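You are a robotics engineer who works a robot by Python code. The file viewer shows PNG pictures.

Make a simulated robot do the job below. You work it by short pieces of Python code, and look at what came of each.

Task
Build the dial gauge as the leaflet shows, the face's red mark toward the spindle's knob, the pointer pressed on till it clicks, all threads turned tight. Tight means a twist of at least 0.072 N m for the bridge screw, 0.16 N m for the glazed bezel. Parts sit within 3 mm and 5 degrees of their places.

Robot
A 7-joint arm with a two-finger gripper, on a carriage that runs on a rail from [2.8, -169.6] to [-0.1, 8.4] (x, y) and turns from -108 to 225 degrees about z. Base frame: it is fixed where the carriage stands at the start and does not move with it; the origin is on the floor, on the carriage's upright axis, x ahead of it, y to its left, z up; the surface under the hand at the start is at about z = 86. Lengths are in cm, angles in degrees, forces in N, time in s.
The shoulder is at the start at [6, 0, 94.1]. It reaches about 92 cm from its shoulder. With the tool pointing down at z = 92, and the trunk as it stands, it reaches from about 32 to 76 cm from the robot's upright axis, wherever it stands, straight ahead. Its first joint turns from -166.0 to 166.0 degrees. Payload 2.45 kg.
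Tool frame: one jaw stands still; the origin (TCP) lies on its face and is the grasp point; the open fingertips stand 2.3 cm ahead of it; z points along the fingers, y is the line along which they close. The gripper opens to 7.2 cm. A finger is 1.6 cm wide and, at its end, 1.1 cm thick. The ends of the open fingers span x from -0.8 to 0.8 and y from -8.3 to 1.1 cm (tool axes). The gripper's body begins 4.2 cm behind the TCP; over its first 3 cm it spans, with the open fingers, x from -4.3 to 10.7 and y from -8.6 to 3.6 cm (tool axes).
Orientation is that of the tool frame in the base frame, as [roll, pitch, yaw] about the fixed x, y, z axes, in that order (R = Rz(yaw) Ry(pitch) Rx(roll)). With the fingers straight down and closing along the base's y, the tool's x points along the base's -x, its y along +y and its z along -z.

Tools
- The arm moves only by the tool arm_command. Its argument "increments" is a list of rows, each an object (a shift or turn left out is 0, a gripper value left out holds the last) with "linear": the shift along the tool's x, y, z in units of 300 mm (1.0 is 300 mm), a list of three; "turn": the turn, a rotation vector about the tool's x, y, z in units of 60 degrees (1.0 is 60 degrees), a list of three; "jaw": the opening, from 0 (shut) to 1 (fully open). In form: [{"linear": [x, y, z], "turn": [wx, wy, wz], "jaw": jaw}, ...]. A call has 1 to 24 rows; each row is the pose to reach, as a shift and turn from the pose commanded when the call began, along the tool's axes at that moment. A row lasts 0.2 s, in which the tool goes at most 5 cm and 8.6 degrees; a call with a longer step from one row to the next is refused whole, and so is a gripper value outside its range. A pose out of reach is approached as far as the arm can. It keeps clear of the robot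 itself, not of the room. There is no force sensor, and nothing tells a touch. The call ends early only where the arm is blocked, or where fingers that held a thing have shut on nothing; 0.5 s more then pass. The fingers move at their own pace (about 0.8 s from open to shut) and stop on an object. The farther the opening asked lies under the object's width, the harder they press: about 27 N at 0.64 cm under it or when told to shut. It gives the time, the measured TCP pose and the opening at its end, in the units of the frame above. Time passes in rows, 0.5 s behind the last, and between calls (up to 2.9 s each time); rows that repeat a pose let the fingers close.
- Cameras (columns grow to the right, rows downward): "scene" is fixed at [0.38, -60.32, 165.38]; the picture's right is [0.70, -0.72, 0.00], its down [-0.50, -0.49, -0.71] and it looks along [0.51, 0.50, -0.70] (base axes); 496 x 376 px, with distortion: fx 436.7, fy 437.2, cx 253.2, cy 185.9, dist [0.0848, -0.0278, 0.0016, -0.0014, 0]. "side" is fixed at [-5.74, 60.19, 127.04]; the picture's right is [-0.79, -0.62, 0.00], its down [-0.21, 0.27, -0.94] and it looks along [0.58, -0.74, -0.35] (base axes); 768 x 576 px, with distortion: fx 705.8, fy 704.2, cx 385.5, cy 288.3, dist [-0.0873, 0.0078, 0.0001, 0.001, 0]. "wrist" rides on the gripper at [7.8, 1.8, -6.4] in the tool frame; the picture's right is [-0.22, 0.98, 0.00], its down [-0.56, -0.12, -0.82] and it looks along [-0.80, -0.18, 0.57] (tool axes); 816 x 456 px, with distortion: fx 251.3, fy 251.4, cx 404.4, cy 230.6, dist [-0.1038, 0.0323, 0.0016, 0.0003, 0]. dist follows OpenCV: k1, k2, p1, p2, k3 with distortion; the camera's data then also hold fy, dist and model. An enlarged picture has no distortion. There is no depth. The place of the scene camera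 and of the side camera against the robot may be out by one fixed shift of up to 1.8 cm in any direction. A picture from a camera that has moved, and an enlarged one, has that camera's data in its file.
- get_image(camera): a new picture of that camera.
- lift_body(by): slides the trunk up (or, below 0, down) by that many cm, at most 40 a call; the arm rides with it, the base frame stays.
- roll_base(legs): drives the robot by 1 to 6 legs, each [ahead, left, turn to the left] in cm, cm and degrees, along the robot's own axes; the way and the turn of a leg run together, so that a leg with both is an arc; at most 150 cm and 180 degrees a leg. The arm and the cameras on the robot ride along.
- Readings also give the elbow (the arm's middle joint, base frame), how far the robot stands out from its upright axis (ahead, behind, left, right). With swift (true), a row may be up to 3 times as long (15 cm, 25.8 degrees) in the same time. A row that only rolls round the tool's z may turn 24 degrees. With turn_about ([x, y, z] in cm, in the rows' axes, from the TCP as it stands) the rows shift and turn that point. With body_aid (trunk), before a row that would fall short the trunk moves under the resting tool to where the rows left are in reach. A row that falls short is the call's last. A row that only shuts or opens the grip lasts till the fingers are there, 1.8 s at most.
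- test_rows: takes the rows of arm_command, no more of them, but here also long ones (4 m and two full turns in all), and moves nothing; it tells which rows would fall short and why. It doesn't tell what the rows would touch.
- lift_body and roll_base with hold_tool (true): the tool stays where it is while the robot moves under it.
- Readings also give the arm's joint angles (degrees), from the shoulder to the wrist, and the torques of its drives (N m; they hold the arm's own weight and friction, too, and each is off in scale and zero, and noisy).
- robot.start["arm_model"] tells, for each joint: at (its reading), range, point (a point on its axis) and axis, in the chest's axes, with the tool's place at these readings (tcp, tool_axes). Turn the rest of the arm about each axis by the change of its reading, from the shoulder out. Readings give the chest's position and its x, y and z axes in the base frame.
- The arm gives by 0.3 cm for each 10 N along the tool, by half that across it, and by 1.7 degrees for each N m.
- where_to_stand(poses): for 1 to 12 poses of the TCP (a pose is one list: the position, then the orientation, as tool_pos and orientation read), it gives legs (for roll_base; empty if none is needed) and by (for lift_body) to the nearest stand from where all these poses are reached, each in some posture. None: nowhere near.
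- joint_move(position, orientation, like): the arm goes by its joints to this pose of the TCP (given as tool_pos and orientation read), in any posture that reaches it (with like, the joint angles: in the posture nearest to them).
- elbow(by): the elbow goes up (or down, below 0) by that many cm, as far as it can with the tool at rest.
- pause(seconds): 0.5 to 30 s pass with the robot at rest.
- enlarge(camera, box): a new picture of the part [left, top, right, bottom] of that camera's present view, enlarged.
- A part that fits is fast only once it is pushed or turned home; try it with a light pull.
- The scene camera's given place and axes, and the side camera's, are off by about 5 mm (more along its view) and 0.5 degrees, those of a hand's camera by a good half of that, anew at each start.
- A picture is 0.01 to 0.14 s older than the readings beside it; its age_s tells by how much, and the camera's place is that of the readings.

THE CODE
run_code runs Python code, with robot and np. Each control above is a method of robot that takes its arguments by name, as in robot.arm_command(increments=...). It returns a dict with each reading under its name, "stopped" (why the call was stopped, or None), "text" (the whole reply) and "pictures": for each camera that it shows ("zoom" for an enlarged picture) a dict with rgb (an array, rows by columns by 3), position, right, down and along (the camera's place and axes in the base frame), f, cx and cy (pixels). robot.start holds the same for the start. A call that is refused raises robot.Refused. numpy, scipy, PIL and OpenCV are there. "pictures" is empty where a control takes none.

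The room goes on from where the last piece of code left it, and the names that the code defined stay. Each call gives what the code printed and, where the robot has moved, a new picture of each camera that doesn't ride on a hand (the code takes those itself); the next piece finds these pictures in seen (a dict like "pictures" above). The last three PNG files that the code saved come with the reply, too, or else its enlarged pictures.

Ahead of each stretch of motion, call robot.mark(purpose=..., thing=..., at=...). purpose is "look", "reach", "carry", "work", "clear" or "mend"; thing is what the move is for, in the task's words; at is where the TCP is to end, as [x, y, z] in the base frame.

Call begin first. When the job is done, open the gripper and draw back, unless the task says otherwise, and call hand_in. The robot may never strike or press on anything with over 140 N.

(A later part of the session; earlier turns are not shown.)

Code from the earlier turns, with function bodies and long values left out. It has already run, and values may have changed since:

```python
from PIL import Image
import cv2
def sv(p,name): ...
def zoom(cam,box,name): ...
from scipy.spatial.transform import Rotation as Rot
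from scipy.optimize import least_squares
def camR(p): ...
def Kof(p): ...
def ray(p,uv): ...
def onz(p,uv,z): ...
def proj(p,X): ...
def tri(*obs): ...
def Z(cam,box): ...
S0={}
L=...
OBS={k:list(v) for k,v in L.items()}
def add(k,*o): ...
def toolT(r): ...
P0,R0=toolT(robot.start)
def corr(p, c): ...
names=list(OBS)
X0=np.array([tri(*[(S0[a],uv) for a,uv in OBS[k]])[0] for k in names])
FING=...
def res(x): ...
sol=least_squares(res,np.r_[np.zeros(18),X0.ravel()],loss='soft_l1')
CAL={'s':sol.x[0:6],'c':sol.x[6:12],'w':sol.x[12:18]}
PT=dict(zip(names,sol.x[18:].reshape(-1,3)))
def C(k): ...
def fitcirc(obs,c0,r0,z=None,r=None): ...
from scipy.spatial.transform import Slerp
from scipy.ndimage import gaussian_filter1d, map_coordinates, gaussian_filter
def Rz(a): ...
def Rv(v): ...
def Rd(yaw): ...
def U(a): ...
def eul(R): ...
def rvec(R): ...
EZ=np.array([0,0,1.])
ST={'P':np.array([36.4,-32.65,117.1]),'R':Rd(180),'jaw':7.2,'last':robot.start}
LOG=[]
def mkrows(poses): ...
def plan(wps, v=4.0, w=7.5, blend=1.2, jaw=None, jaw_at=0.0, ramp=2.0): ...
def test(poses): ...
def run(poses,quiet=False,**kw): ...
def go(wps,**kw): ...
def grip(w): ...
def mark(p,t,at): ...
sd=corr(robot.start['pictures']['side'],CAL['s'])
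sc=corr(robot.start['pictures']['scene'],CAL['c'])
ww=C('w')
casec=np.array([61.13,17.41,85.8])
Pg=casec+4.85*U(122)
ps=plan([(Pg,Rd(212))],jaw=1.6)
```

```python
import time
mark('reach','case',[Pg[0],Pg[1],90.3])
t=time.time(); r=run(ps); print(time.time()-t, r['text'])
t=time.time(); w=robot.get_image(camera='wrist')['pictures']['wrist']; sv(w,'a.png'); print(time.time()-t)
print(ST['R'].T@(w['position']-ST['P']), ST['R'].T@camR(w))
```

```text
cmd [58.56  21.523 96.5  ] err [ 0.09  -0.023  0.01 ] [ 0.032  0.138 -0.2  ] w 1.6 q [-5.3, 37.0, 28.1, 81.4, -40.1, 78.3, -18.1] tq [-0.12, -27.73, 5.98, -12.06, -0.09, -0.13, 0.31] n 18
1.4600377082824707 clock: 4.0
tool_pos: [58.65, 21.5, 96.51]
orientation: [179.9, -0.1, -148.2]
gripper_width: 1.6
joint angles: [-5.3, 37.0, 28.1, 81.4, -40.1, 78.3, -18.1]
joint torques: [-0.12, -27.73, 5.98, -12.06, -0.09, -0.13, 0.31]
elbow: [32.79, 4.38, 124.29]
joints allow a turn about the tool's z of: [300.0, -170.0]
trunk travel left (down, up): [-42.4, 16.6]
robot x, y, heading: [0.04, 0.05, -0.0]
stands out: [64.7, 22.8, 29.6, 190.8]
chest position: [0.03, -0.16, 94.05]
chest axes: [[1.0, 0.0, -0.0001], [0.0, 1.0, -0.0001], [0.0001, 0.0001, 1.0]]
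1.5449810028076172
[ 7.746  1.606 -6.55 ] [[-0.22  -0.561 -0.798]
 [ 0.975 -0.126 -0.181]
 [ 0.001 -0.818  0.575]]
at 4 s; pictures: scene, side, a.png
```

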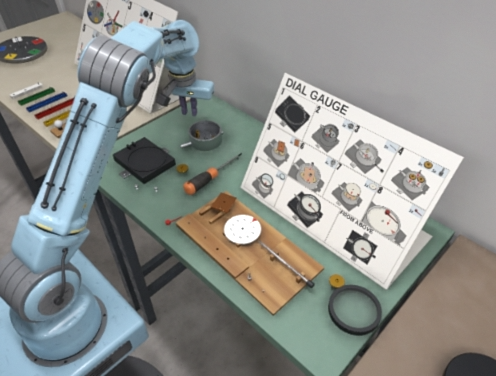

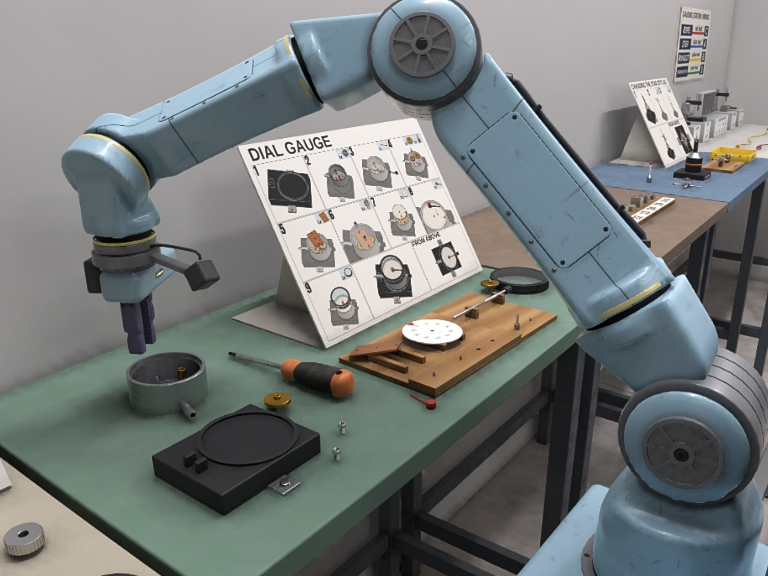

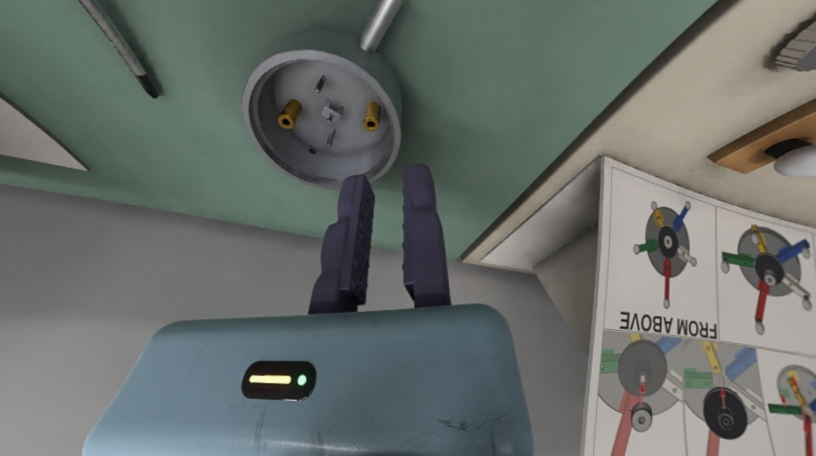

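```python
VIEW={}  # key -> commanded tool pose at the time
for k in S0: VIEW[k]=(0,np.array([36.4,-32.65,117.1]),Rd(180))
def shot(key,box=None,name=None):
    cam={'s':'side','c':'scene','w':'wrist'}[key[0]]
    p=Z(cam,box) if box is not None else robot.get_image(camera=cam)['pictures'][cam]
    S0[key]=p; VIEW[key]=(len(LOG),ST['P'].copy(),ST['R'].copy())
    if name: sv(p,name)
    return p
shot('w1',[230,40,440,200],'a.png')
shot('s1',[95,315,235,420],'b.png')
shot('c1',[160,90,244,153],'c.png')
```

```text
at 4 s; pictures: a.png, b.png, c.png
```

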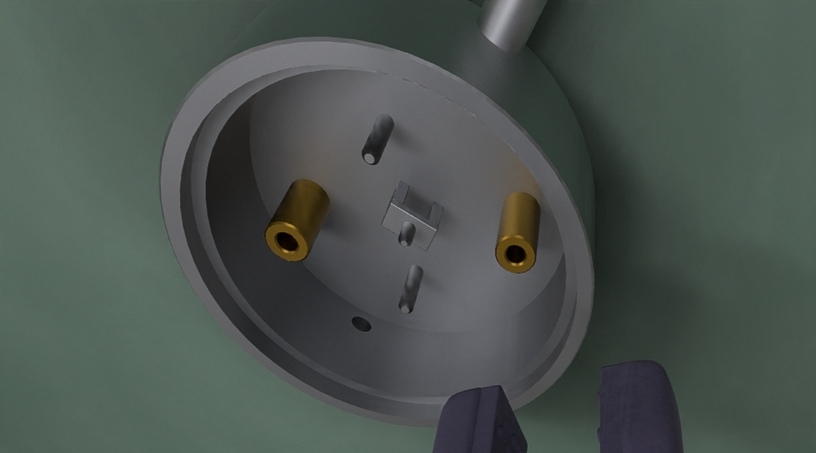

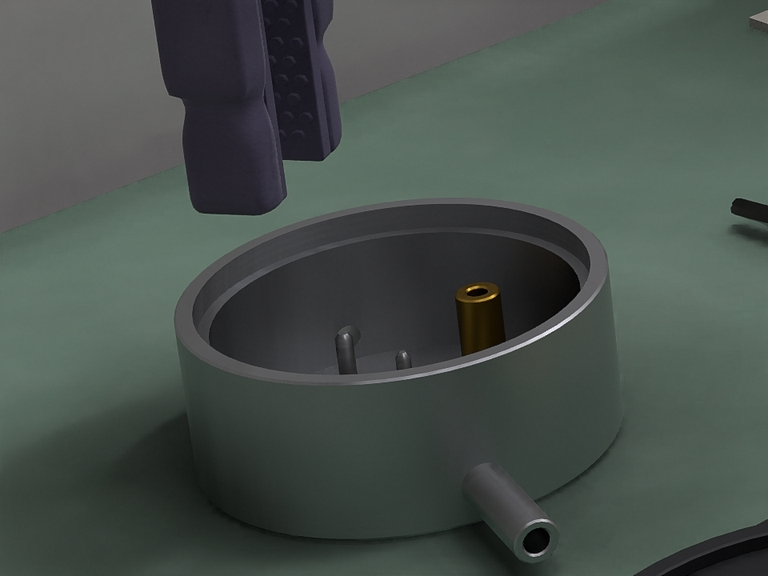

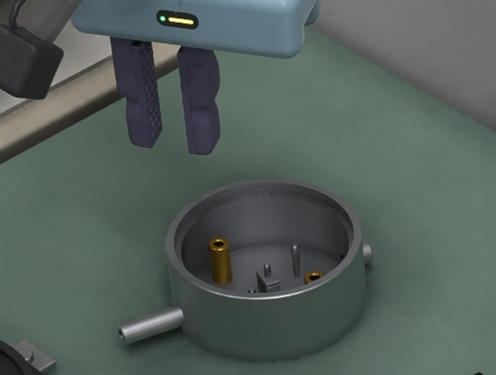

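```python
HE_P=np.array([7.8,1.75,-6.4]); _R=np.array([[-0.219,-0.559,-0.7995],[0.9757,-0.1255,-0.1795],[0,-0.8195,0.5731]]); u_,s_,v_=np.linalg.svd(_R); HE_R=u_@v_
PAR={'s':CAL['s'].copy(),'c':CAL['c'].copy(),'w':np.zeros(6)}; FACT={}
def prior(n,mu,sg,init=True):
    mu=np.array(mu,float); sg=np.array(sg,float)
    if n not in PAR: PAR[n]=mu.copy()
    FACT['prior',n]=([n],lambda: (PAR[n]-mu)/sg,False)
prior('s',np.zeros(6),[1.2]*3+[.5]*3); prior('c',np.zeros(6),[1.2]*3+[.5]*3); prior('w',np.zeros(6),[.3]*3+[.3]*3)
def stopname(k):
    n='T%d'%VIEW[k][0]
    if n not in PAR: prior(n,np.zeros(6),[.07]*3+[.15]*3)
    return n
def tool(k):
    d=PAR[stopname(k)]; return VIEW[k][1]+d[:3],Rv(d[3:])@VIEW[k][2]
def C(k):
    p=S0[k]
    if k[0]=='w':
        P,R=tool(k); p=dict(p); p['position']=P+R@HE_P; p['right'],p['down'],p['along']=(R@HE_R).T
    return corr(p,PAR[k[0]])
def pose6(d): return d[:3],Rv([d[3],d[4],0])@Rz(d[5])
FLIP=np.diag([1.,-1,-1])
def frame(f,k=None):
    # 'W' world, 'T' tool, 'H...' a thing in the hand (z up when the tool points down), else a pose in the world
    if f=='W': return np.zeros(3),np.eye(3)
    if f=='T': return tool(k)
    P,R=pose6(PAR[f])
    if f[0]=='H':
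        Pt,Rt=tool(k) if k else (ST['P'],ST['R']); return Pt+Rt@P,Rt@FLIP@R
    return P,R
def deps(k,f):
    d=[k[0]]
    if k[0]=='w' or f[0] in 'TH': d.append(stopname(k))
    if f not in 'WT': d.append(f)
    return d
def wpt(f,n,k=None):
    P,R=frame(f,k); return P+R@(PAR[n][:3] if isinstance(n,str) else np.array(n,float))
def ob(k,f,n,uv,sg=1.5):
    uv=np.array(uv,float)
    FACT['pt',k,f,n]=(deps(k,f)+[n],lambda:(proj(C(k),wpt(f,n,k))-uv)/sg,True)
def circpts(k,f,n,ang):
    P,R=frame(f,k); c=PAR[n] if isinstance(n,str) else n; a=np.radians(ang)
    return P+(np.c_[c[0]+c[3]*np.cos(a),c[1]+c[3]*np.sin(a),np.full(len(a),c[2])])@R.T
def circuv(k,f,n,ang):
    cam=C(k); a=proj(cam,circpts(k,f,n,ang)); b=proj(cam,circpts(k,f,n,ang+0.5)); t=b-a; t/=np.linalg.norm(t,axis=1)[:,None]
    return a,np.c_[t[:,1],-t[:,0]]
def findedge(k,a,nr,rng,thr=1.5):
    im=np.asarray(S0[k]['rgb'],float); H,W=im.shape[:2]; s=np.arange(-rng-2,rng+2.01,.25); out=[]
    for p,n in zip(a,nr):
        if not(3<p[0]<W-4 and 3<p[1]<H-4): out.append(np.nan); continue
        t=np.array([-n[1],n[0]]); q=p+s[:,None,None]*n+np.arange(-2,3)[None,:,None]*t
        pr=np.stack([map_coordinates(im[...,c],[q[...,1],q[...,0]],order=1,mode='nearest').mean(1) for c in range(3)],1)
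        g=np.linalg.norm(gaussian_filter1d(pr,3,axis=0,order=1),axis=1)*4; g[np.abs(s)>rng]=0
        i=g.argmax(); out.append(s[i] if g[i]>thr and abs(s[i])<rng-.1 else np.nan)
    return np.array(out)
def obc(k,f,n,ang=None,rng=4,sg=2.0,thr=1.5):
    ang=np.arange(0,360,8.) if ang is None else np.array(ang,float)
    a,nr=circuv(k,f,n,ang); e=findedge(k,a,nr,rng,thr); ok=np.isfinite(e)
    if ok.sum()<2: FACT.pop(('ci',k,f,n),None); return
    pts=(a+e[:,None]*nr)[ok]; an=ang[ok]; nn=nr[ok]
    FACT['ci',k,f,n]=(deps(k,f)+[n],lambda:((proj(C(k),circpts(k,f,n,an))-pts)*nn).sum(1)/sg,True)
def obcm(k,f,n,uvs,sg=1.5):
    uvs=np.array(uvs,float).reshape(-1,2); ang=np.arange(0,360,1.5)
    def fn():
        a,nr=circuv(k,f,n,ang); i=np.linalg.norm(a[None]-uvs[:,None],axis=2).argmin(1); return ((a[i]-uvs)*nr[i]).sum(1)/sg
    FACT['ci',k,f,n]=(deps(k,f)+[n],fn,True)
COV={}
def solve(free=None,it=6,show=2.0):
    free=list(PAR) if free is None else list(dict.fromkeys(free)); idx={};N=0
    for n in free: idx[n]=N; N+=len(PAR[n])
    fs={k:v for k,v in FACT.items() if any(d in idx for d in v[0])}
    for _ in range(it):
        A=np.eye(N)*1e-4;b=np.zeros(N)
        for key,(ds,fn,rob) in fs.items():
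            r=fn(); w=1/(1+(r/1.0)**2) if rob else np.ones(len(r)); cols=[];J=[]
            if rob and _<2: w=np.sqrt(w)
            for d in dict.fromkeys(ds):
                if d in idx:
                    for i in range(len(PAR[d])):
                        PAR[d][i]+=1e-5; J.append((fn()-r)/1e-5); PAR[d][i]-=1e-5; cols.append(idx[d]+i)
            J=np.array(J); A[np.ix_(cols,cols)]+=(J*w)@J.T; b[cols]+=(J*w)@r
        dx=-np.linalg.solve(A,b)
        for n in free: PAR[n]+=dx[idx[n]:idx[n]+len(PAR[n])]
        if np.abs(dx).max()<3e-4: break
    sd=np.sqrt(np.diag(np.linalg.inv(A)))
    for n in free: COV[n]=sd[idx[n]:idx[n]+len(PAR[n])]
    for key,(ds,fn,rob) in fs.items():
        r=fn(); m=np.median(np.abs(r)) if len(r)>6 else np.abs(r).max()
        if m>show: print('big',key,r[:8])
def pr(*ns):
    for n in ns: print(n,PAR[n],'+-',COV.get(n))
def overlay(k,name,circs=(),pts=(),lines=(),crop=None,sc=1):
    im=np.asarray(S0[k]['rgb']).astype(np.uint8); cam=C(k); o=np.zeros(2)
    if crop is not None: im=im[crop[1]:crop[3],crop[0]:crop[2]]; o=np.array(crop[:2])
    im=cv2.resize(im,None,fx=sc,fy=sc,interpolation=cv2.INTER_CUBIC).copy()
    tf=lambda p:tuple(int(v) for v in np.round(np.clip(((p-o+.5)*sc-.5)*16,-1e6,1e6)))
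    for f,n in circs:
        for p in proj(cam,circpts(k,f,n,np.arange(0,360,6.))): cv2.circle(im,tf(p),14,(255,255,0),-1,cv2.LINE_AA,4)
    for f,n in pts: cv2.circle(im,tf(proj(cam,wpt(f,n,k))),30,(255,0,255),-1,cv2.LINE_AA,4)
    for f,a,b in lines: cv2.line(im,tf(proj(cam,wpt(f,a,k))),tf(proj(cam,wpt(f,b,k))),(0,255,255),1,cv2.LINE_AA,4)
    if name: Image.fromarray(im).save(name)
    return im
casepts={'stem':(7.5,0,.9),'postR':(0,2.7,2.42),'postL':(0,-2.7,2.42),'ctrpin':(0,0,2.14),'pinfar':(-1.87,-.7,2.1),'pinnear':(1.87,.7,2.1),'holein':(-3.9,0,.9)}
for n,p in casepts.items(): prior(n,p,[1,1,1])
prior('ctrpin',(0,0,2.14),[.002,.002,1]); prior('stem',(7.5,0,.9),[1,.002,1]); prior('holein',(-3.9,0,.9),[1,.002,1])
prior('postR',(0,2.7,2.42),[.1,1,1]);prior('postL',(0,-2.7,2.42),[.1,1,1])
prior('case0',[61.13,17.41,85.8,0,0,164],[1,1,1,.2,.2,5])
for n,c in {'rimo':(0,0,3.8,4.6),'rimi':(0,0,3.8,4.2),'stepo':(0,0,3.15,4.2),'stepi':(0,0,3.15,3.9),'cbot':(0,0,0,4.6),'cfloor':(0,0,.4,3.9)}.items(): prior(n,c,[.001,.001,.001 if n=='cbot' else 1,1])
FACT['casesym']=(['rimo','cbot','rimi','stepo','stepi','cfloor','postL','postR','holein','stem','pinfar','pinnear'],lambda:np.r_[PAR['rimo'][3]-PAR['cbot'][3],PAR['rimo'][2]-PAR['rimi'][2],PAR['rimi'][3]-PAR['stepo'][3],PAR['stepo'][2]-PAR['stepi'][2],PAR['stepi'][3]-PAR['cfloor'][3],PAR['postL']-PAR['postR']*[-1,-1,1],PAR['holein'][2]-PAR['stem'][2],PAR['holein'][0]+PAR['stepi'][3],PAR['pinfar'][2]-PAR['pinnear'][2]]/.015,False)
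for k,v in OBS.items():
    f='case0' if k in casepts else 'W'
    if f=='W': prior(k,PT[k],[5,5,5])
    for a,uv in v: ob(a,f,k,uv)
for n,uv in {'postR':(287,241),'postL':(515,254),'ctrpin':(405,241),'pinfar':(405,309),'pinnear':(369,159),'holein':(361,324)}.items(): ob('w1','case0',n,uv)
ob('s_case','case0','holein',(289,247),2); ob('c_case','case0','pinnear',(238,225),2)
obcm('w1','case0','rimo',[(160,190),(205,80),(320,41),(450,72),(555,170),(594,290),(540,400),(400,427),(260,370),(180,270)])
obcm('w1','case0','rimi',[(180,190),(230,85),(330,62),(579,290),(520,392),(400,411),(260,349)])
obcm('w1','case0','stepi',[(206,190),(250,97),(566,280),(500,384),(400,396),(260,320)],3)
obcm('s_case','case0','rimo',[(99,228),(290,300),(567,170),(390,99)]);obcm('s_case','case0','rimi',[(119,222),(290,288),(547,172),(390,107)])
obcm('s_case','case0','stepi',[(136,243),(390,137),(536,195)]); obcm('s_case','case0','stepo',[(390,130)]); obcm('s_case','case0','cbot',[(290,466),(160,441),(540,397)])
obcm('w1','case0','cfloor',[(251,150),(300,281),(450,332)],3)
# finger corners in the tool frame
prior('fixA',(0.8,0,2.3),[.04,.03,.04]); prior('fixB',(-0.8,0,2.3),[.04,.03,.04]); prior('opA',(0.8,-7.18,2.3),[.04,.04,.04]); prior('opB',(-0.8,-7.18,2.3),[.04,.04,.04]); prior('m16A',(0.8,-1.6,2.3),[.04,.04,.04])
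ob('s_grip','T','opB',(366,510),3);ob('s_grip','T','opA',(410,513),3);ob('w_grip','T','opA',(279,115),3);ob('w_grip','T','opB',(326,160),3);ob('w_grip','T','fixA',(624,53),3);ob('c_grip','T','fixA',(238,250),3);ob('c_grip','T','fixB',(260,232),3)
ob('w1','T','fixA',(601,366),3);ob('w1','T','m16A',(501,385),3);ob('s1','T','m16A',(323,162),3);ob('c1','T','fixA',(151,149),3);ob('c1','T','fixB',(162,131),3)
t=time.time(); solve(); print(time.time()-t)
pr('s','c','w','T0','T1','case0',*casepts,'rimo','rimi','stepo','stepi','cbot','cfloor','fixA','opA','m16A')
cc=[('case0',n) for n in ['rimo','rimi','stepo','stepi','cbot','cfloor']]
overlay('w1','a.png',cc,[('case0',n) for n in casepts]+[('T','fixA'),('T','m16A')],sc=1.5); _=overlay('s_case','b.png',cc,[('case0',n) for n in casepts],sc=1.3)
```

```text
big ('pt', 'c_nest', 'W', 'nestC') [-0.168  2.015]
big ('pt', 's_case', 'case0', 'postR') [20.146 -0.126]
big ('pt', 'c_case', 'case0', 'postR') [-22.783   3.78 ]
big ('pt', 'w_face', 'W', 'pinion') [5.153 1.541]
big ('pt', 'w_case', 'case0', 'postL') [-9.856 17.592]
big ('pt', 'c_case', 'case0', 'postL') [ 20.906 -16.673]
big ('pt', 'w_face', 'W', 'br3') [-0.146 -3.306]
big ('pt', 'w1', 'case0', 'postR') [  0.09  -26.324]
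big ('pt', 'w1', 'case0', 'postL') [-13.795  39.445]
big ('ci', 's_case', 'case0', 'rimi') [ 0.023 -2.223 -0.496 -0.375]
big ('ci', 'w1', 'case0', 'cfloor') [-0.465  4.659  0.047]
0.8283042907714844
s [ 0.141  0.114  0.277  0.17  -0.017  0.21 ] +- [0.328 0.314 0.204 0.188 0.192 0.123]
c [ 0.465  0.607  0.406 -0.187 -0.135 -0.389] +- [0.293 0.278 0.301 0.156 0.173 0.197]
w [-0.126 -0.177  0.231  0.38   0.181 -0.06 ] +- [0.051 0.054 0.078 0.191 0.149 0.15 ]
T0 [-0.012  0.008  0.003  0.034  0.055  0.026] +- [0.068 0.069 0.067 0.134 0.135 0.133]
T1 [ 0.014 -0.003 -0.001 -0.026  0.02  -0.001] +- [0.068 0.069 0.067 0.143 0.141 0.145]
case0 [ 60.848  17.169  85.944   0.036  -0.052 164.107] +- [0.101 0.08  0.107 0.17  0.171 0.274]
stem [7.53 0.   0.83] +- [0.047 0.002 0.043]
postR [-0.037  2.486  2.842] +- [0.07  0.04  0.058]
postL [ 0.037 -2.487  2.841] +- [0.07  0.042 0.06 ]
ctrpin [0.    0.    2.046] +- [0.002 0.002 0.048]
pinfar [-1.811 -0.696  2.035] +- [0.048 0.027 0.051]
pinnear [1.389 1.352 2.035] +- [0.044 0.031 0.053]
holein [-3.957  0.     0.832] +- [0.027 0.002 0.044]
rimo [-0.    -0.     3.697  4.599] +- [0.001 0.001 0.039 0.022]
rimi [0.    0.    3.692 4.229] +- [0.001 0.001 0.04  0.021]
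stepo [-0.     0.     3.13   4.229] +- [0.001 0.001 0.046 0.026]
stepi [-0.    -0.     3.13   3.956] +- [0.001 0.001 0.046 0.023]
cbot [0.    0.    0.    4.599] +- [0.001 0.001 0.001 0.026]
cfloor [-0.    -0.     0.246  3.955] +- [0.001 0.001 0.132 0.028]
fixA [0.799 0.015 2.305] +- [0.035 0.028 0.037]
opA [ 0.804 -7.19   2.291] +- [0.036 0.037 0.036]
m16A [ 0.783 -1.609  2.293] +- [0.036 0.037 0.036]
at 4 s; pictures: a.png, b.png
```

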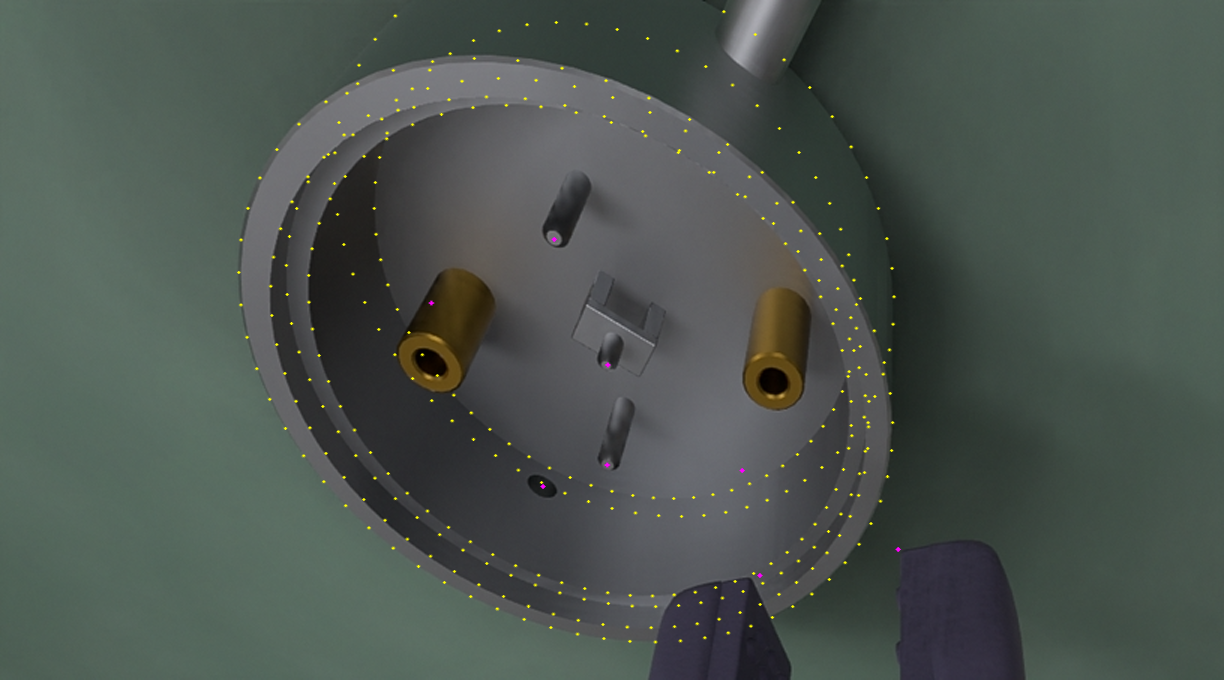

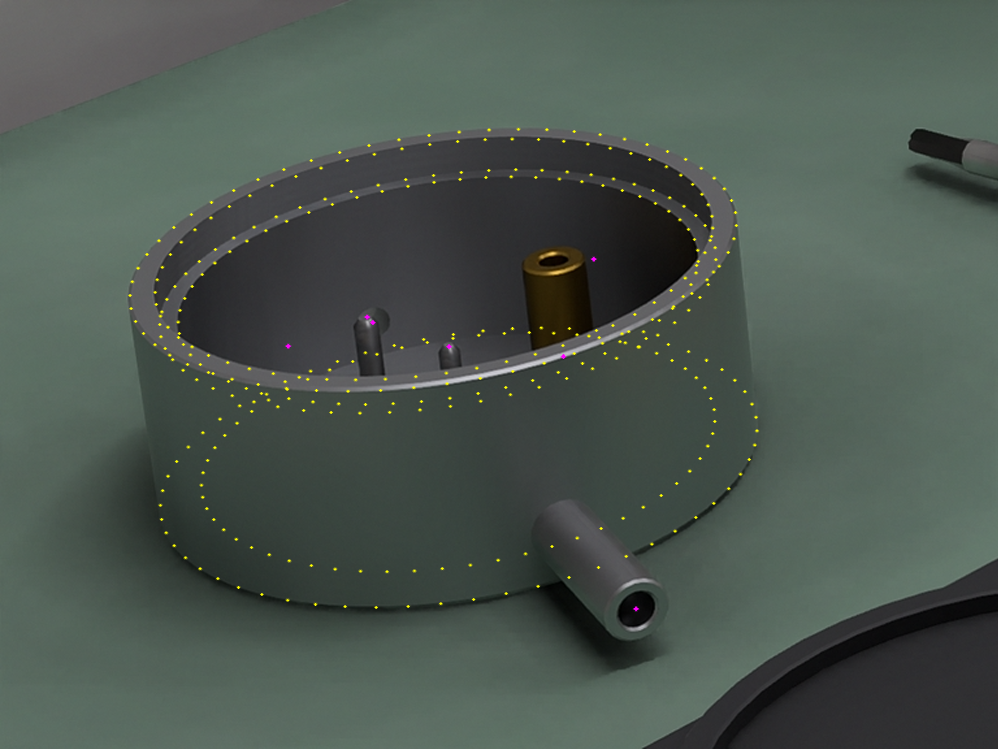

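```python
prior('postR',(-1.4,2.3,2.42),[1,1,1]);prior('postL',(1.4,-2.3,2.42),[1,1,1]); PAR['postR'][:]=(-1.4,2.3,2.42);PAR['postL'][:]=(1.4,-2.3,2.42)
FACT.pop(('pt','w_face','W','pinion'))
solve(it=10)
for k in ['w1','s_case','c_case']:
    for n in ['rimo','rimi']: obc(k,'case0',n,rng=3)
solve(it=10)
pr('s','c','w','T0','T1','case0',*casepts,'rimo','rimi','stepo','stepi','cbot','cfloor','fixA','opA','m16A','nestA','nestB','nestC','nestD')
overlay('w1','a.png',cc,[('case0',n) for n in casepts]+[('T','fixA'),('T','m16A')],sc=1.5); _=overlay('c_case','b.png',cc,[('case0',n) for n in casepts],sc=2)
```

```text
big ('pt', 'c_nest', 'W', 'nestC') [-0.167  2.008]
big ('pt', 'w_case', 'case0', 'postL') [2.349 0.146]
big ('pt', 'w_face', 'W', 'br3') [-0.178 -2.846]
big ('ci', 's_case', 'case0', 'rimi') [ 0.064 -2.207 -0.738 -0.422]
big ('ci', 'w1', 'case0', 'cfloor') [-0.578  4.616  0.089]
big ('pt', 'w_case', 'case0', 'postL') [2.639 0.13 ]
big ('pt', 's_tray', 'W', 'br3') [-3.223 -0.31 ]
big ('ci', 'w1', 'case0', 'cfloor') [-0.493  4.598  0.058]
s [0.117 0.12  0.39  0.165 0.012 0.226] +- [0.277 0.268 0.188 0.161 0.164 0.109]
c [ 0.532  0.42   0.395 -0.303 -0.184 -0.312] +- [0.259 0.258 0.279 0.142 0.15  0.173]
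w [-0.109 -0.132  0.186  0.497  0.146 -0.067] +- [0.049 0.052 0.072 0.179 0.143 0.145]
T0 [-0.011  0.005 -0.008  0.035  0.018  0.023] +- [0.067 0.069 0.066 0.128 0.131 0.131]
T1 [ 0.012  0.     0.01  -0.056  0.083 -0.007] +- [0.067 0.069 0.066 0.136 0.134 0.143]
case0 [ 60.803  17.141  85.974   0.003  -0.098 164.084] +- [0.095 0.079 0.101 0.119 0.148 0.25 ]
stem [7.535 0.    0.828] +- [0.039 0.002 0.04 ]
postR [-1.425  2.293  2.306] +- [0.027 0.021 0.041]
postL [ 1.425 -2.29   2.304] +- [0.026 0.023 0.042]
ctrpin [0.    0.    2.023] +- [0.002 0.002 0.046]
pinfar [-1.822 -0.691  2.01 ] +- [0.041 0.026 0.045]
pinnear [1.372 1.339 2.01 ] +- [0.038 0.029 0.047]
holein [-3.951  0.     0.829] +- [0.025 0.002 0.041]
rimo [ 0.    -0.     3.688  4.6  ] +- [0.001 0.001 0.032 0.013]
rimi [-0.    -0.     3.719  4.218] +- [0.001 0.001 0.032 0.012]
stepo [-0.     0.     3.113  4.218] +- [0.001 0.001 0.043 0.019]
stepi [-0.    -0.     3.113  3.951] +- [0.001 0.001 0.043 0.021]
cbot [0.  0.  0.  4.6] +- [0.001 0.001 0.001 0.02 ]
cfloor [-0.    -0.     0.253  3.95 ] +- [0.001 0.001 0.131 0.025]
fixA [0.795 0.017 2.302] +- [0.035 0.028 0.037]
opA [ 0.804 -7.193  2.292] +- [0.036 0.038 0.036]
m16A [ 0.787 -1.61   2.294] +- [0.035 0.037 0.036]
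nestA [48.151 28.114 88.152] +- [0.143 0.112 0.134]
nestB [37.913 27.831 88.186] +- [0.135 0.122 0.141]
nestC [38.241 14.707 88.121] +- [0.121 0.127 0.128]
nestD [48.406 15.006 88.179] +- [0.093 0.092 0.102]
at 4 s; pictures: a.png, b.png
```

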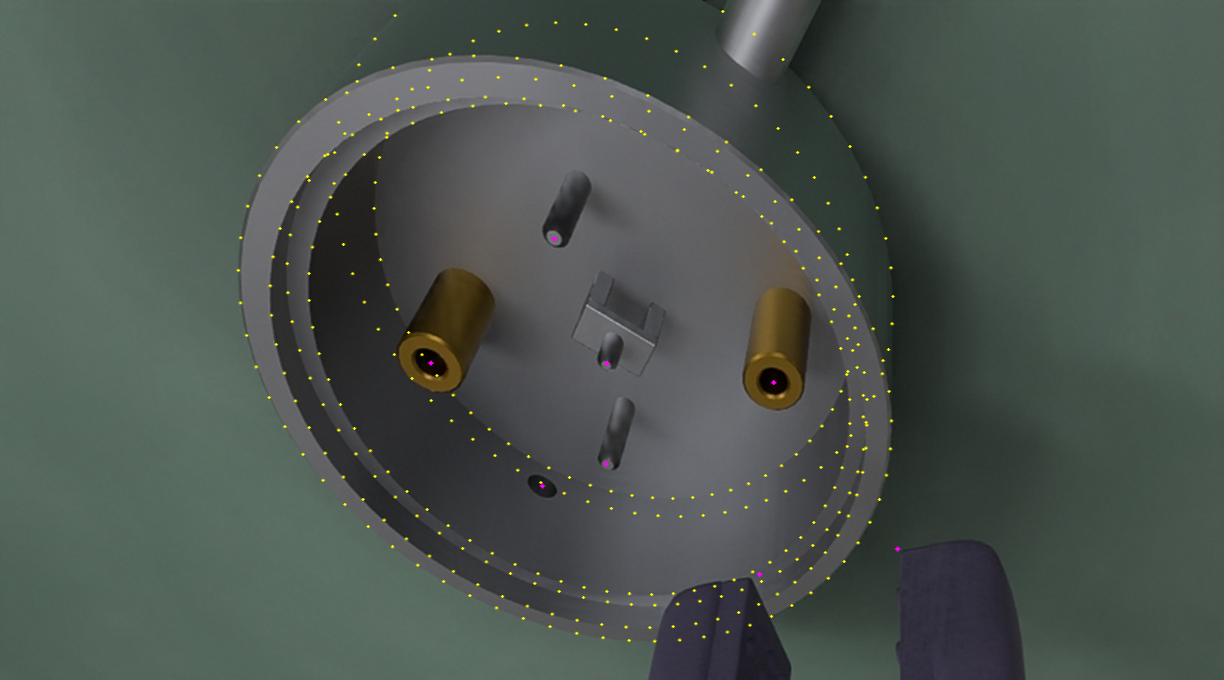

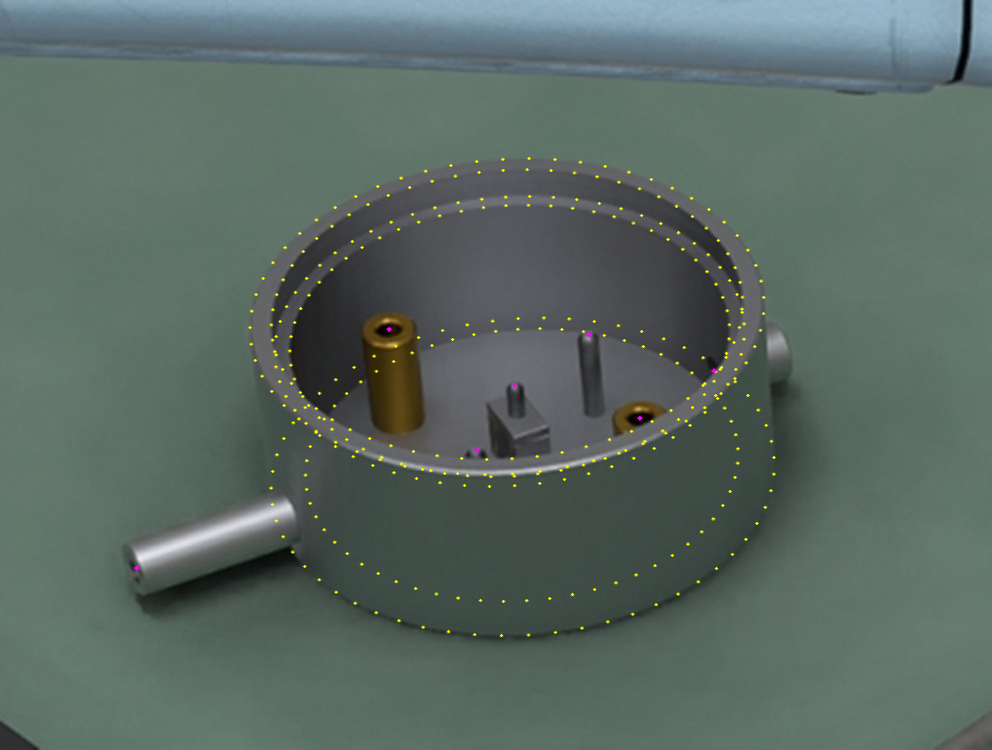

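```python
shot('s1n',[178,395,308,490],'a.png'); shot('c1n',[108,134,180,188]); _=overlay('c1n','b.png',sc=2)
```

```text
at 4 s; pictures: a.png, b.png
```

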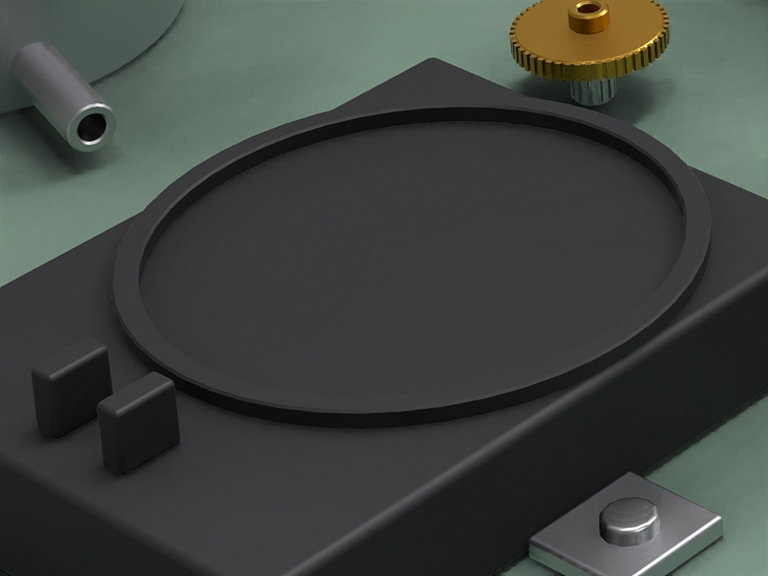

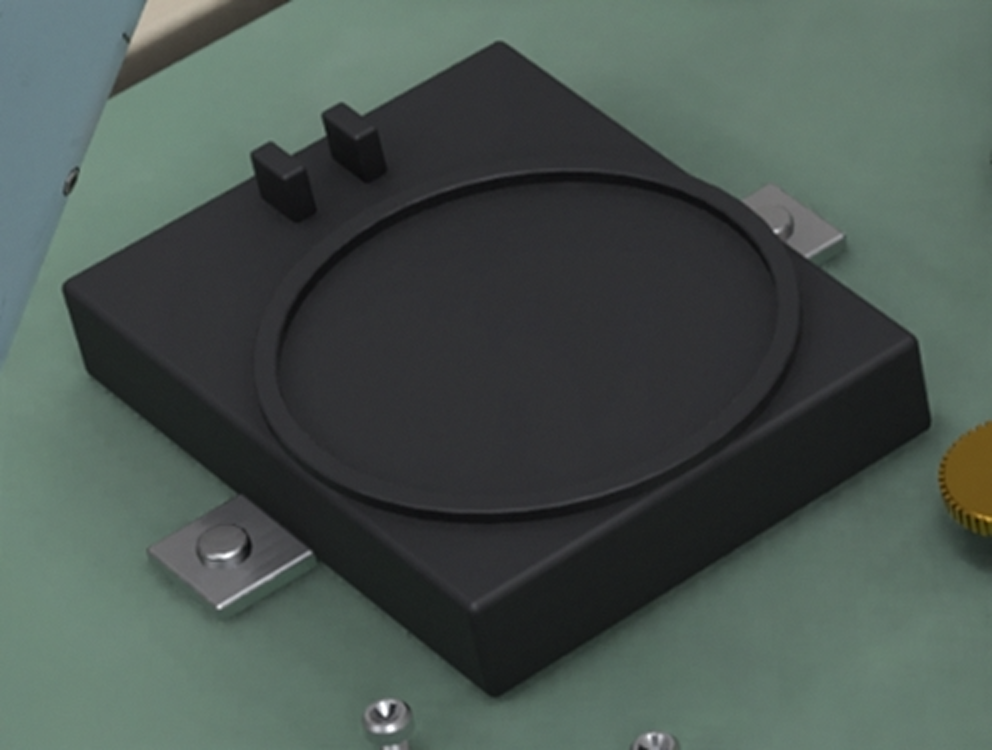

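```python
def un(uv,sc,o=(0,0)): return (np.array(uv,float)+.5)/sc-.5+np.array(o)
prior('nest',[43.2,20,88.15,0,0,91],[1,1,1,.1,.1,3])
prior('nro',(0,0,.3,5.1),[.001,.001,.5,.5]);prior('nri',(0,0,.3,4.65),[.001,.001,.5,.5]);prior('nrob',(0,0,0,5.1),[.001,.001,.001,.5]);prior('nrib',(0,0,0,4.65),[.001,.001,.001,.5])
for n,p in {'nA':(8,-5.1,0),'nB':(8,5.1,0),'nC':(-5.1,5.1,0),'nD':(-5.1,-5.1,0),'fk1':(6.7,-.8,1.2),'fk2':(6.7,.8,1.2),'bolt':(0,6.2,-1.5)}.items(): prior(n,p,[1,1,1])
FACT['nestsym']=(['nro','nri','nrob','nrib','nA','nB','nC','nD','fk1','fk2'],lambda:np.r_[PAR['nro'][2]-PAR['nri'][2],PAR['nro'][3]-PAR['nrob'][3],PAR['nri'][3]-PAR['nrib'][3],PAR['nA']-PAR['nB']*[1,-1,1],PAR['nC']-PAR['nD']*[1,-1,1],PAR['fk1']-PAR['fk2']*[1,-1,1],PAR['nA'][1:]-PAR['nD'][1:]]/.015,False)
for k in list(FACT):
    if k[0]=='pt' and k[3] in('nestA','nestB','nestC','nestD','nestCb','br3'): FACT.pop(k)
for n,a,b in [('nA',(48,293),(500,42)),('nB',(293,424),(65,287)),('nC',(630,207),(476,606)),('nD',(393,106),(916,337))]: ob('s_nest','nest',n,a);ob('c1n','nest',n,un(b,2))
ob('w_case','nest','nD',(707,107))
for n,a,b in [('fk1',(69,359),(350,122)),('fk2',(136,395),(278,162)),('bolt',(629,514),(222,541))]: ob('s1n','nest',n,a);ob('c1n','nest',n,un(b,2))
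obcm('s1n','nest','nro',[(113,280),(200,390),(350,413),(600,352),(711,220),(620,122),(250,137),(180,177)])
obcm('s1n','nest','nri',[(139,275),(260,150),(470,107),(640,146),(686,220)]);obcm('s1n','nest','nrib',[(470,121),(300,148)]);obcm('s1n','nest','nrob',[(350,428),(200,405)])
obcm('c1n','nest','nro',un([(254,370),(490,512),(799,300),(720,190)],2));obcm('c1n','nest','nri',un([(275,365),(560,170),(779,295),(400,210)],2));obcm('c1n','nest','nrib',un([(560,182)],2));obcm('c1n','nest','nrob',un([(490,523)],2))
solve(it=8); pr('nest','nro','nri','fk1','nA','nC','case0')
cc0=PAR['case0'][:3].copy()
Pa=cc0+4.87*U(140)+EZ*7.0; Pb=cc0+4.85*U(140)+EZ*4.6; Pc=cc0+4.63*U(140)+EZ*3.8
mark('reach','case',Pc)
go([(Pa,Rd(230),2.5),(Pb,None,1.5),(Pc,None,1.0)],ramp=1.2)
shot('w2',[150,60,480,290],'a.png')
```

```text
big ('ci', 'w1', 'case0', 'cfloor') [-0.493  4.579  0.057]
big ('ci', 's1n', 'nest', 'nri') [-0.526 -0.763 -0.177  2.197  0.138]
big ('ci', 's1n', 'nest', 'nrob') [-0.323  2.778]
nest [43.163 20.115 88.307 -0.011  0.026 91.135] +- [0.089 0.087 0.095 0.088 0.092 0.187]
nro [ 0.    -0.     0.298  5.092] +- [0.001 0.001 0.024 0.018]
nri [-0.     0.     0.295  4.666] +- [0.001 0.001 0.025 0.02 ]
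fk1 [ 6.632 -0.839  1.139] +- [0.03  0.024 0.033]
nA [ 7.88  -5.125 -0.095] +- [0.039 0.028 0.033]
nC [-5.151  5.123 -0.093] +- [0.038 0.029 0.034]
case0 [ 60.8    17.15   85.994  -0.013  -0.144 164.031] +- [0.094 0.079 0.098 0.11  0.131 0.244]
cmd [57.253 20.126 89.794] err [ 0.157  0.014 -0.054] [ 0. -0.  0.] w 1.6 q [-1.7, 39.6, 30.8, 90.9, -41.0, 65.6, -28.0] tq [-0.26, -26.52, 6.41, -11.77, -0.18, -0.11, 0.23] n 7
at 6 s; pictures: scene, side, a.png
```

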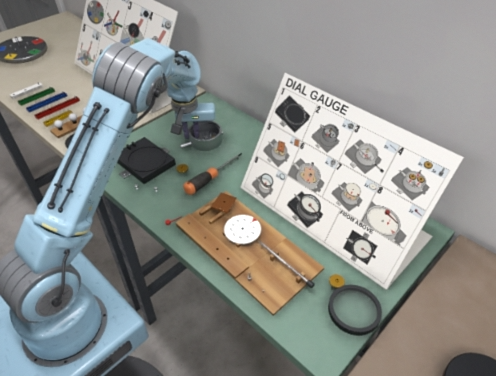

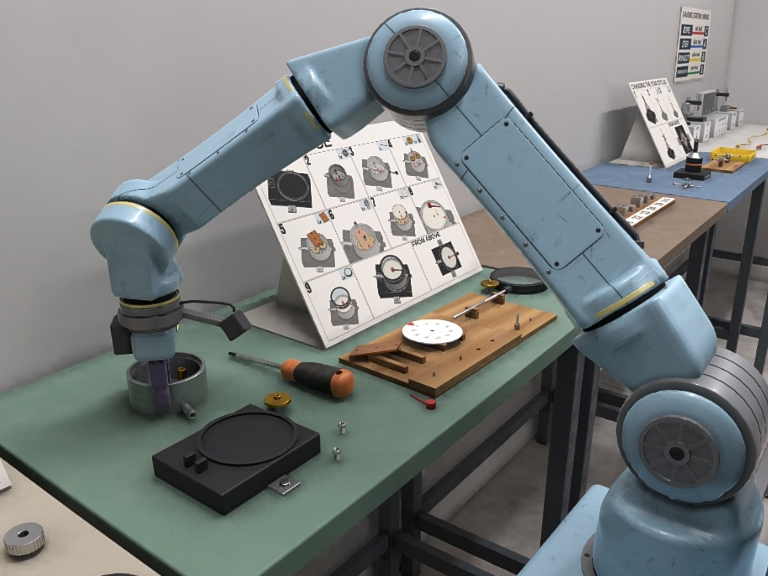

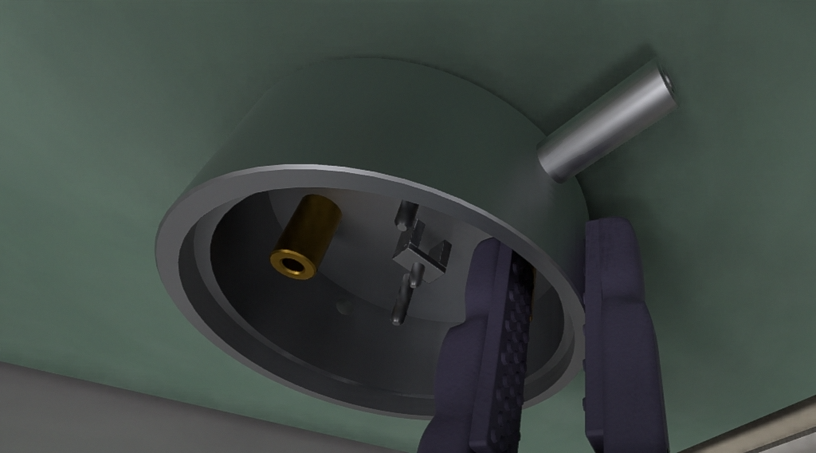

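```python
for n,uv in {'postR':(293,264),'ctrpin':(413,285),'pinfar':(397,322),'pinnear':(402,228),'stem':(668,83)}.items(): ob('w2','case0',n,uv)
obcm('w2','case0','rimo',[(156,252),(320,167),(480,209),(400,418),(250,363)]);obcm('w2','case0','rimi',[(178,255),(320,187),(400,405),(250,345)]);obcm('w2','case0','cbot',[(370,56),(480,87)])
solve(); pr('T2','w','case0','nest')
shot('w2d',[0,100,330,290],'c.png')
grip(0)
mark('carry','case',PAR['nest'][:3]+4.6*U(67)+EZ*3.8)
nc=PAR['nest'][:3].copy(); da=PAR['nest'][5]-PAR['case0'][5]; ga=140+da
Pn=nc+4.6*U(ga)+EZ*(3.8+1.5)
go([(ST['P']+EZ*5,None,2.0),(Pn+EZ*1.5,Rd(230+da),3),(Pn,None,1.2)])
shot('w3',[150,40,500,290],'a.png'); shot('s3',[160,350,330,490],'b.png')
```

```text
big ('ci', 'w1', 'case0', 'cfloor') [-0.473  4.596  0.05 ]
big ('ci', 's1n', 'nest', 'nri') [-0.505 -0.797 -0.18   2.231  0.146]
big ('ci', 's1n', 'nest', 'nrob') [-0.33   2.809]
big ('ci', 'w2', 'case0', 'rimo') [-0.262 -0.838  0.009  1.186 -2.066]
big ('ci', 'w2', 'case0', 'rimi') [ 1.428  0.115 -4.655 -7.537]
T2 [ 0.021  0.049  0.001 -0.002 -0.042  0.026] +- [0.052 0.051 0.053 0.144 0.137 0.137]
w [-0.112 -0.133  0.2    0.484  0.153 -0.098] +- [0.048 0.049 0.069 0.158 0.137 0.137]
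case0 [ 60.79   17.09   85.982  -0.029  -0.116 163.998] +- [0.08  0.06  0.085 0.107 0.128 0.211]
nest [43.16  20.058 88.305 -0.014  0.028 91.121] +- [0.075 0.072 0.084 0.088 0.092 0.183]
cmd [57.253 20.126 89.794] err [ 0.157 -0.026 -0.054] [ 0.064  0.077 -0.1  ] w 0.75 q [-1.7, 39.6, 30.8, 90.9, -41.0, 65.6, -27.9] tq [-1.49, -26.76, 7.35, -11.51, -0.12, -0.19, 0.18] n 1
cmd [44.948 24.296 93.605] err [ 0.042 -0.056  0.025] [ 0.184 -0.077  0.176] w 0.75 q [-17.0, 23.3, 19.1, 108.8, -25.1, 57.7, 48.2] tq [-0.52, -22.08, 4.11, -12.37, -0.03, 0.08, 0.18] n 16
at 10 s; pictures: scene, side, c.png, a.png, b.png
```

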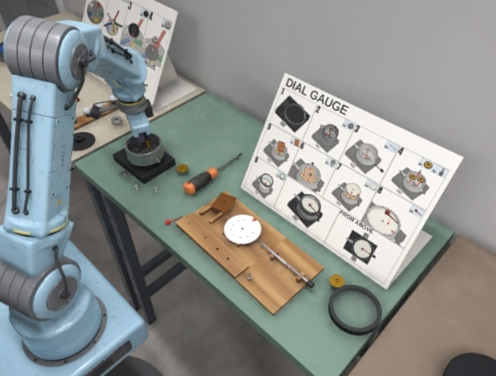

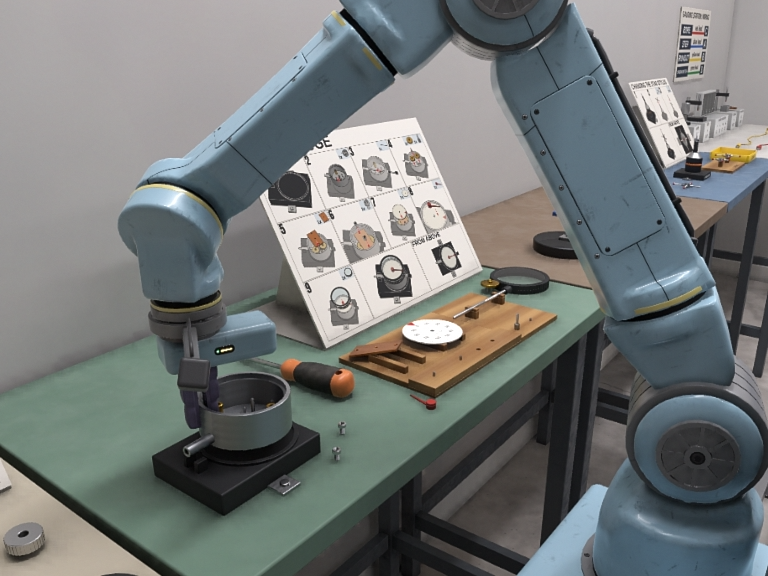

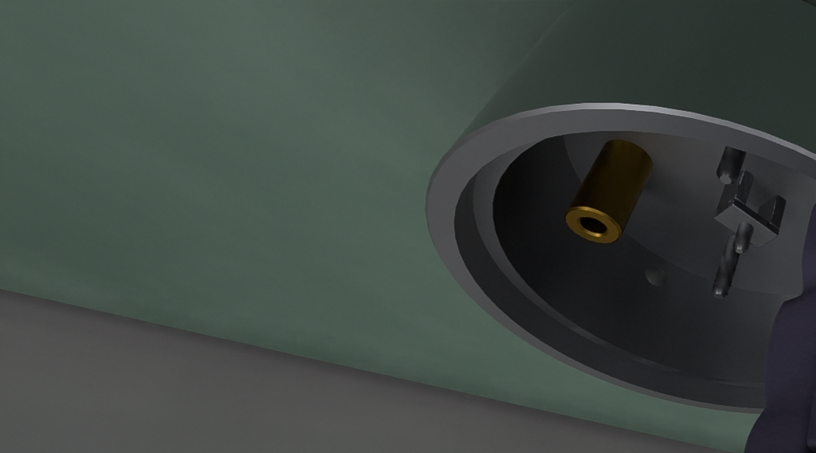

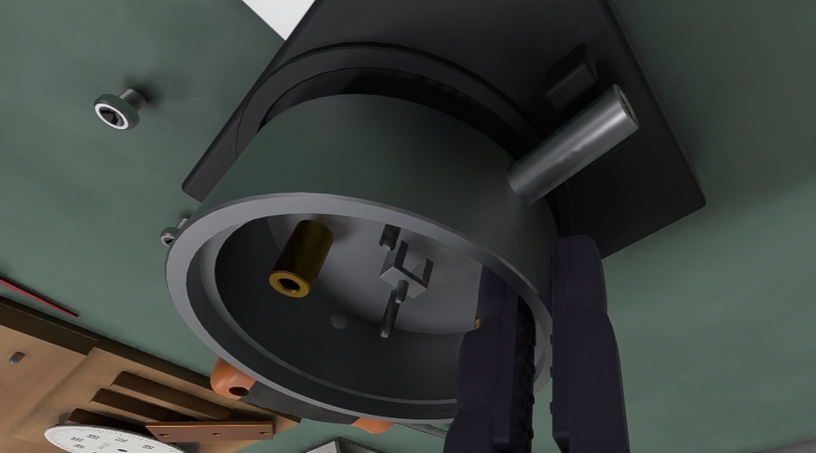

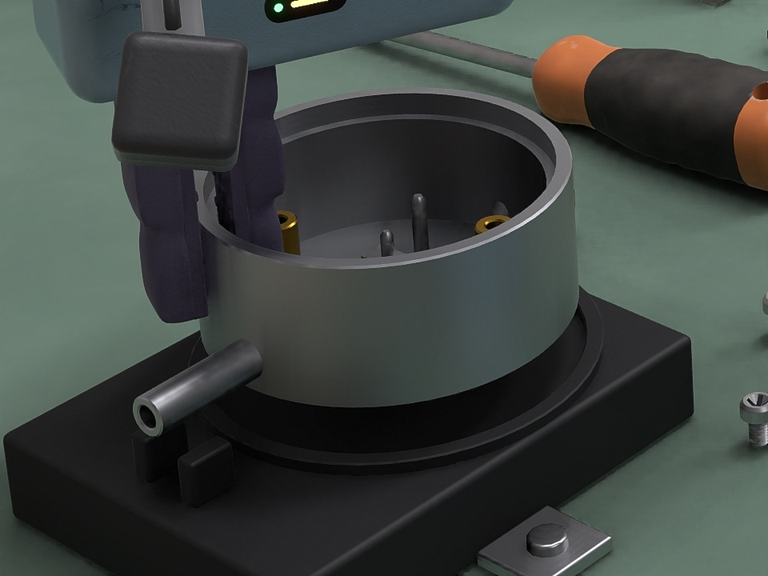

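```python
shot('c3',[108,122,184,186])
FACT['casesym']=(['rimo','cbot','rimi','stepo','stepi','cfloor','postL','postR','holein','stem','pinfar','pinnear'],lambda:np.r_[PAR['rimo'][3]-PAR['cbot'][3],PAR['rimi'][3]-PAR['stepo'][3],PAR['stepo'][2]-PAR['stepi'][2],PAR['stepi'][3]-PAR['cfloor'][3],PAR['postL']-PAR['postR']*[-1,-1,1],PAR['holein'][2]-PAR['stem'][2],PAR['holein'][0]+PAR['stepi'][3],PAR['pinfar'][2]-PAR['pinnear'][2]]/.015,False)
FACT.pop(('ci','w1','case0','cfloor'))
def topose(P,R):
    z=R[:,2]; ax=np.cross(EZ,z); s=np.linalg.norm(ax); v=ax/max(s,1e-12)*np.degrees(np.arctan2(s,z[2])); Rr=Rv(v).T@R
    return np.r_[P,v[:2],np.degrees(np.arctan2(Rr[1,0],Rr[0,0]))]
def inhand(f,Pt,Rt):
    P,R=frame(f); return topose(Rt.T@(P-Pt),FLIP@Rt.T@R)
prior('Hcase',inhand('case0',*tool('w2')),[.5,.5,.5,5,5,5]); print(PAR['Hcase'])
for n,uv in {'postR':(289,284),'ctrpin':(399,300),'pinfar':(385,335),'pinnear':(386,248),'stem':(627,106)}.items(): ob('w3','Hcase',n,uv)
for n,uv in {'postR':(494,224),'ctrpin':(386,231),'pinfar':(418,195),'stem':(147,416),'postL':(281,217)}.items(): ob('s3','Hcase',n,uv)
ob('w3','nest','nA',(705,205),2);ob('w3','nest','nC',(182,188),2);ob('w3','W','screw1',(111,116)); ob('w3','W','ptrtip',(78,316))
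obcm('w3','nest','nro',[(370,46),(470,72)]);obcm('w3','nest','nri',[(360,67),(470,97)])
solve(['Hcase','T4'] if 'T4' in PAR else ['Hcase'])
for _ in range(2):
    for k in ['w3','s3','c3']:
        for n in ['rimo','rimi']: obc(k,'Hcase',n,rng=4)
    for k in ['w2','w1','s_case','c_case']:
        for n in ['rimo','rimi']: obc(k,'case0',n,rng=4)
    solve()
pr('Hcase','nest',stopname('w3'),'rimo','rimi','nro','nri','w'); print(topose(*frame('Hcase','w3')))
cc=[('Hcase',n) for n in ['rimo','rimi','cbot']]+[('nest','nro'),('nest','nri')]; pp=[('Hcase',n) for n in casepts]
overlay('w3','a.png',cc,pp,sc=1.5); overlay('s3','b.png',cc,pp,sc=1.3); _=overlay('c3','c.png',cc,pp,sc=2)
```

```text
[  0.106  -4.674   3.815   0.074   0.027 -66.028]
big ('pt', 's3', 'Hcase', 'postL') [-3.048  1.733]
big ('ci', 's1n', 'nest', 'nri') [-0.409 -0.852 -0.187  2.278  0.326]
big ('ci', 's1n', 'nest', 'nrob') [-0.184  2.882]
big ('pt', 's3', 'Hcase', 'postL') [-2.465  1.35 ]
big ('ci', 'w3', 'nest', 'nro') [-0.072  2.177]
big ('ci', 's1n', 'nest', 'nri') [-0.408 -0.85  -0.183  2.29   0.314]
big ('ci', 's1n', 'nest', 'nrob') [-0.215  2.867]
big ('pt', 's3', 'Hcase', 'postL') [-2.43   1.363]
big ('ci', 'w3', 'nest', 'nro') [-0.026  2.26 ]
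Hcase [  0.016  -4.573   3.796  -0.253  -0.062 -63.956] +- [0.046 0.044 0.062 0.16  0.176 0.265]
nest [43.136 20.049 88.316 -0.009  0.02  91.06 ] +- [0.056 0.056 0.071 0.087 0.091 0.167]
T4 [ 0.014  0.023  0.042  0.043 -0.042  0.064] +- [0.05  0.055 0.046 0.118 0.127 0.124]
rimo [-0.     0.     3.678  4.591] +- [0.001 0.001 0.03  0.01 ]
rimi [ 0.    -0.     3.723  4.21 ] +- [0.001 0.001 0.03  0.009]
nro [0.    0.    0.297 5.087] +- [0.001 0.001 0.024 0.016]
nri [-0.     0.     0.296  4.653] +- [0.001 0.001 0.024 0.017]
w [-0.101 -0.122  0.176  0.534  0.199 -0.119] +- [0.044 0.045 0.059 0.133 0.122 0.115]
[43.177 20.113 89.846  0.301 -0.083 93.232]
at 10 s; pictures: a.png, b.png, c.png
```

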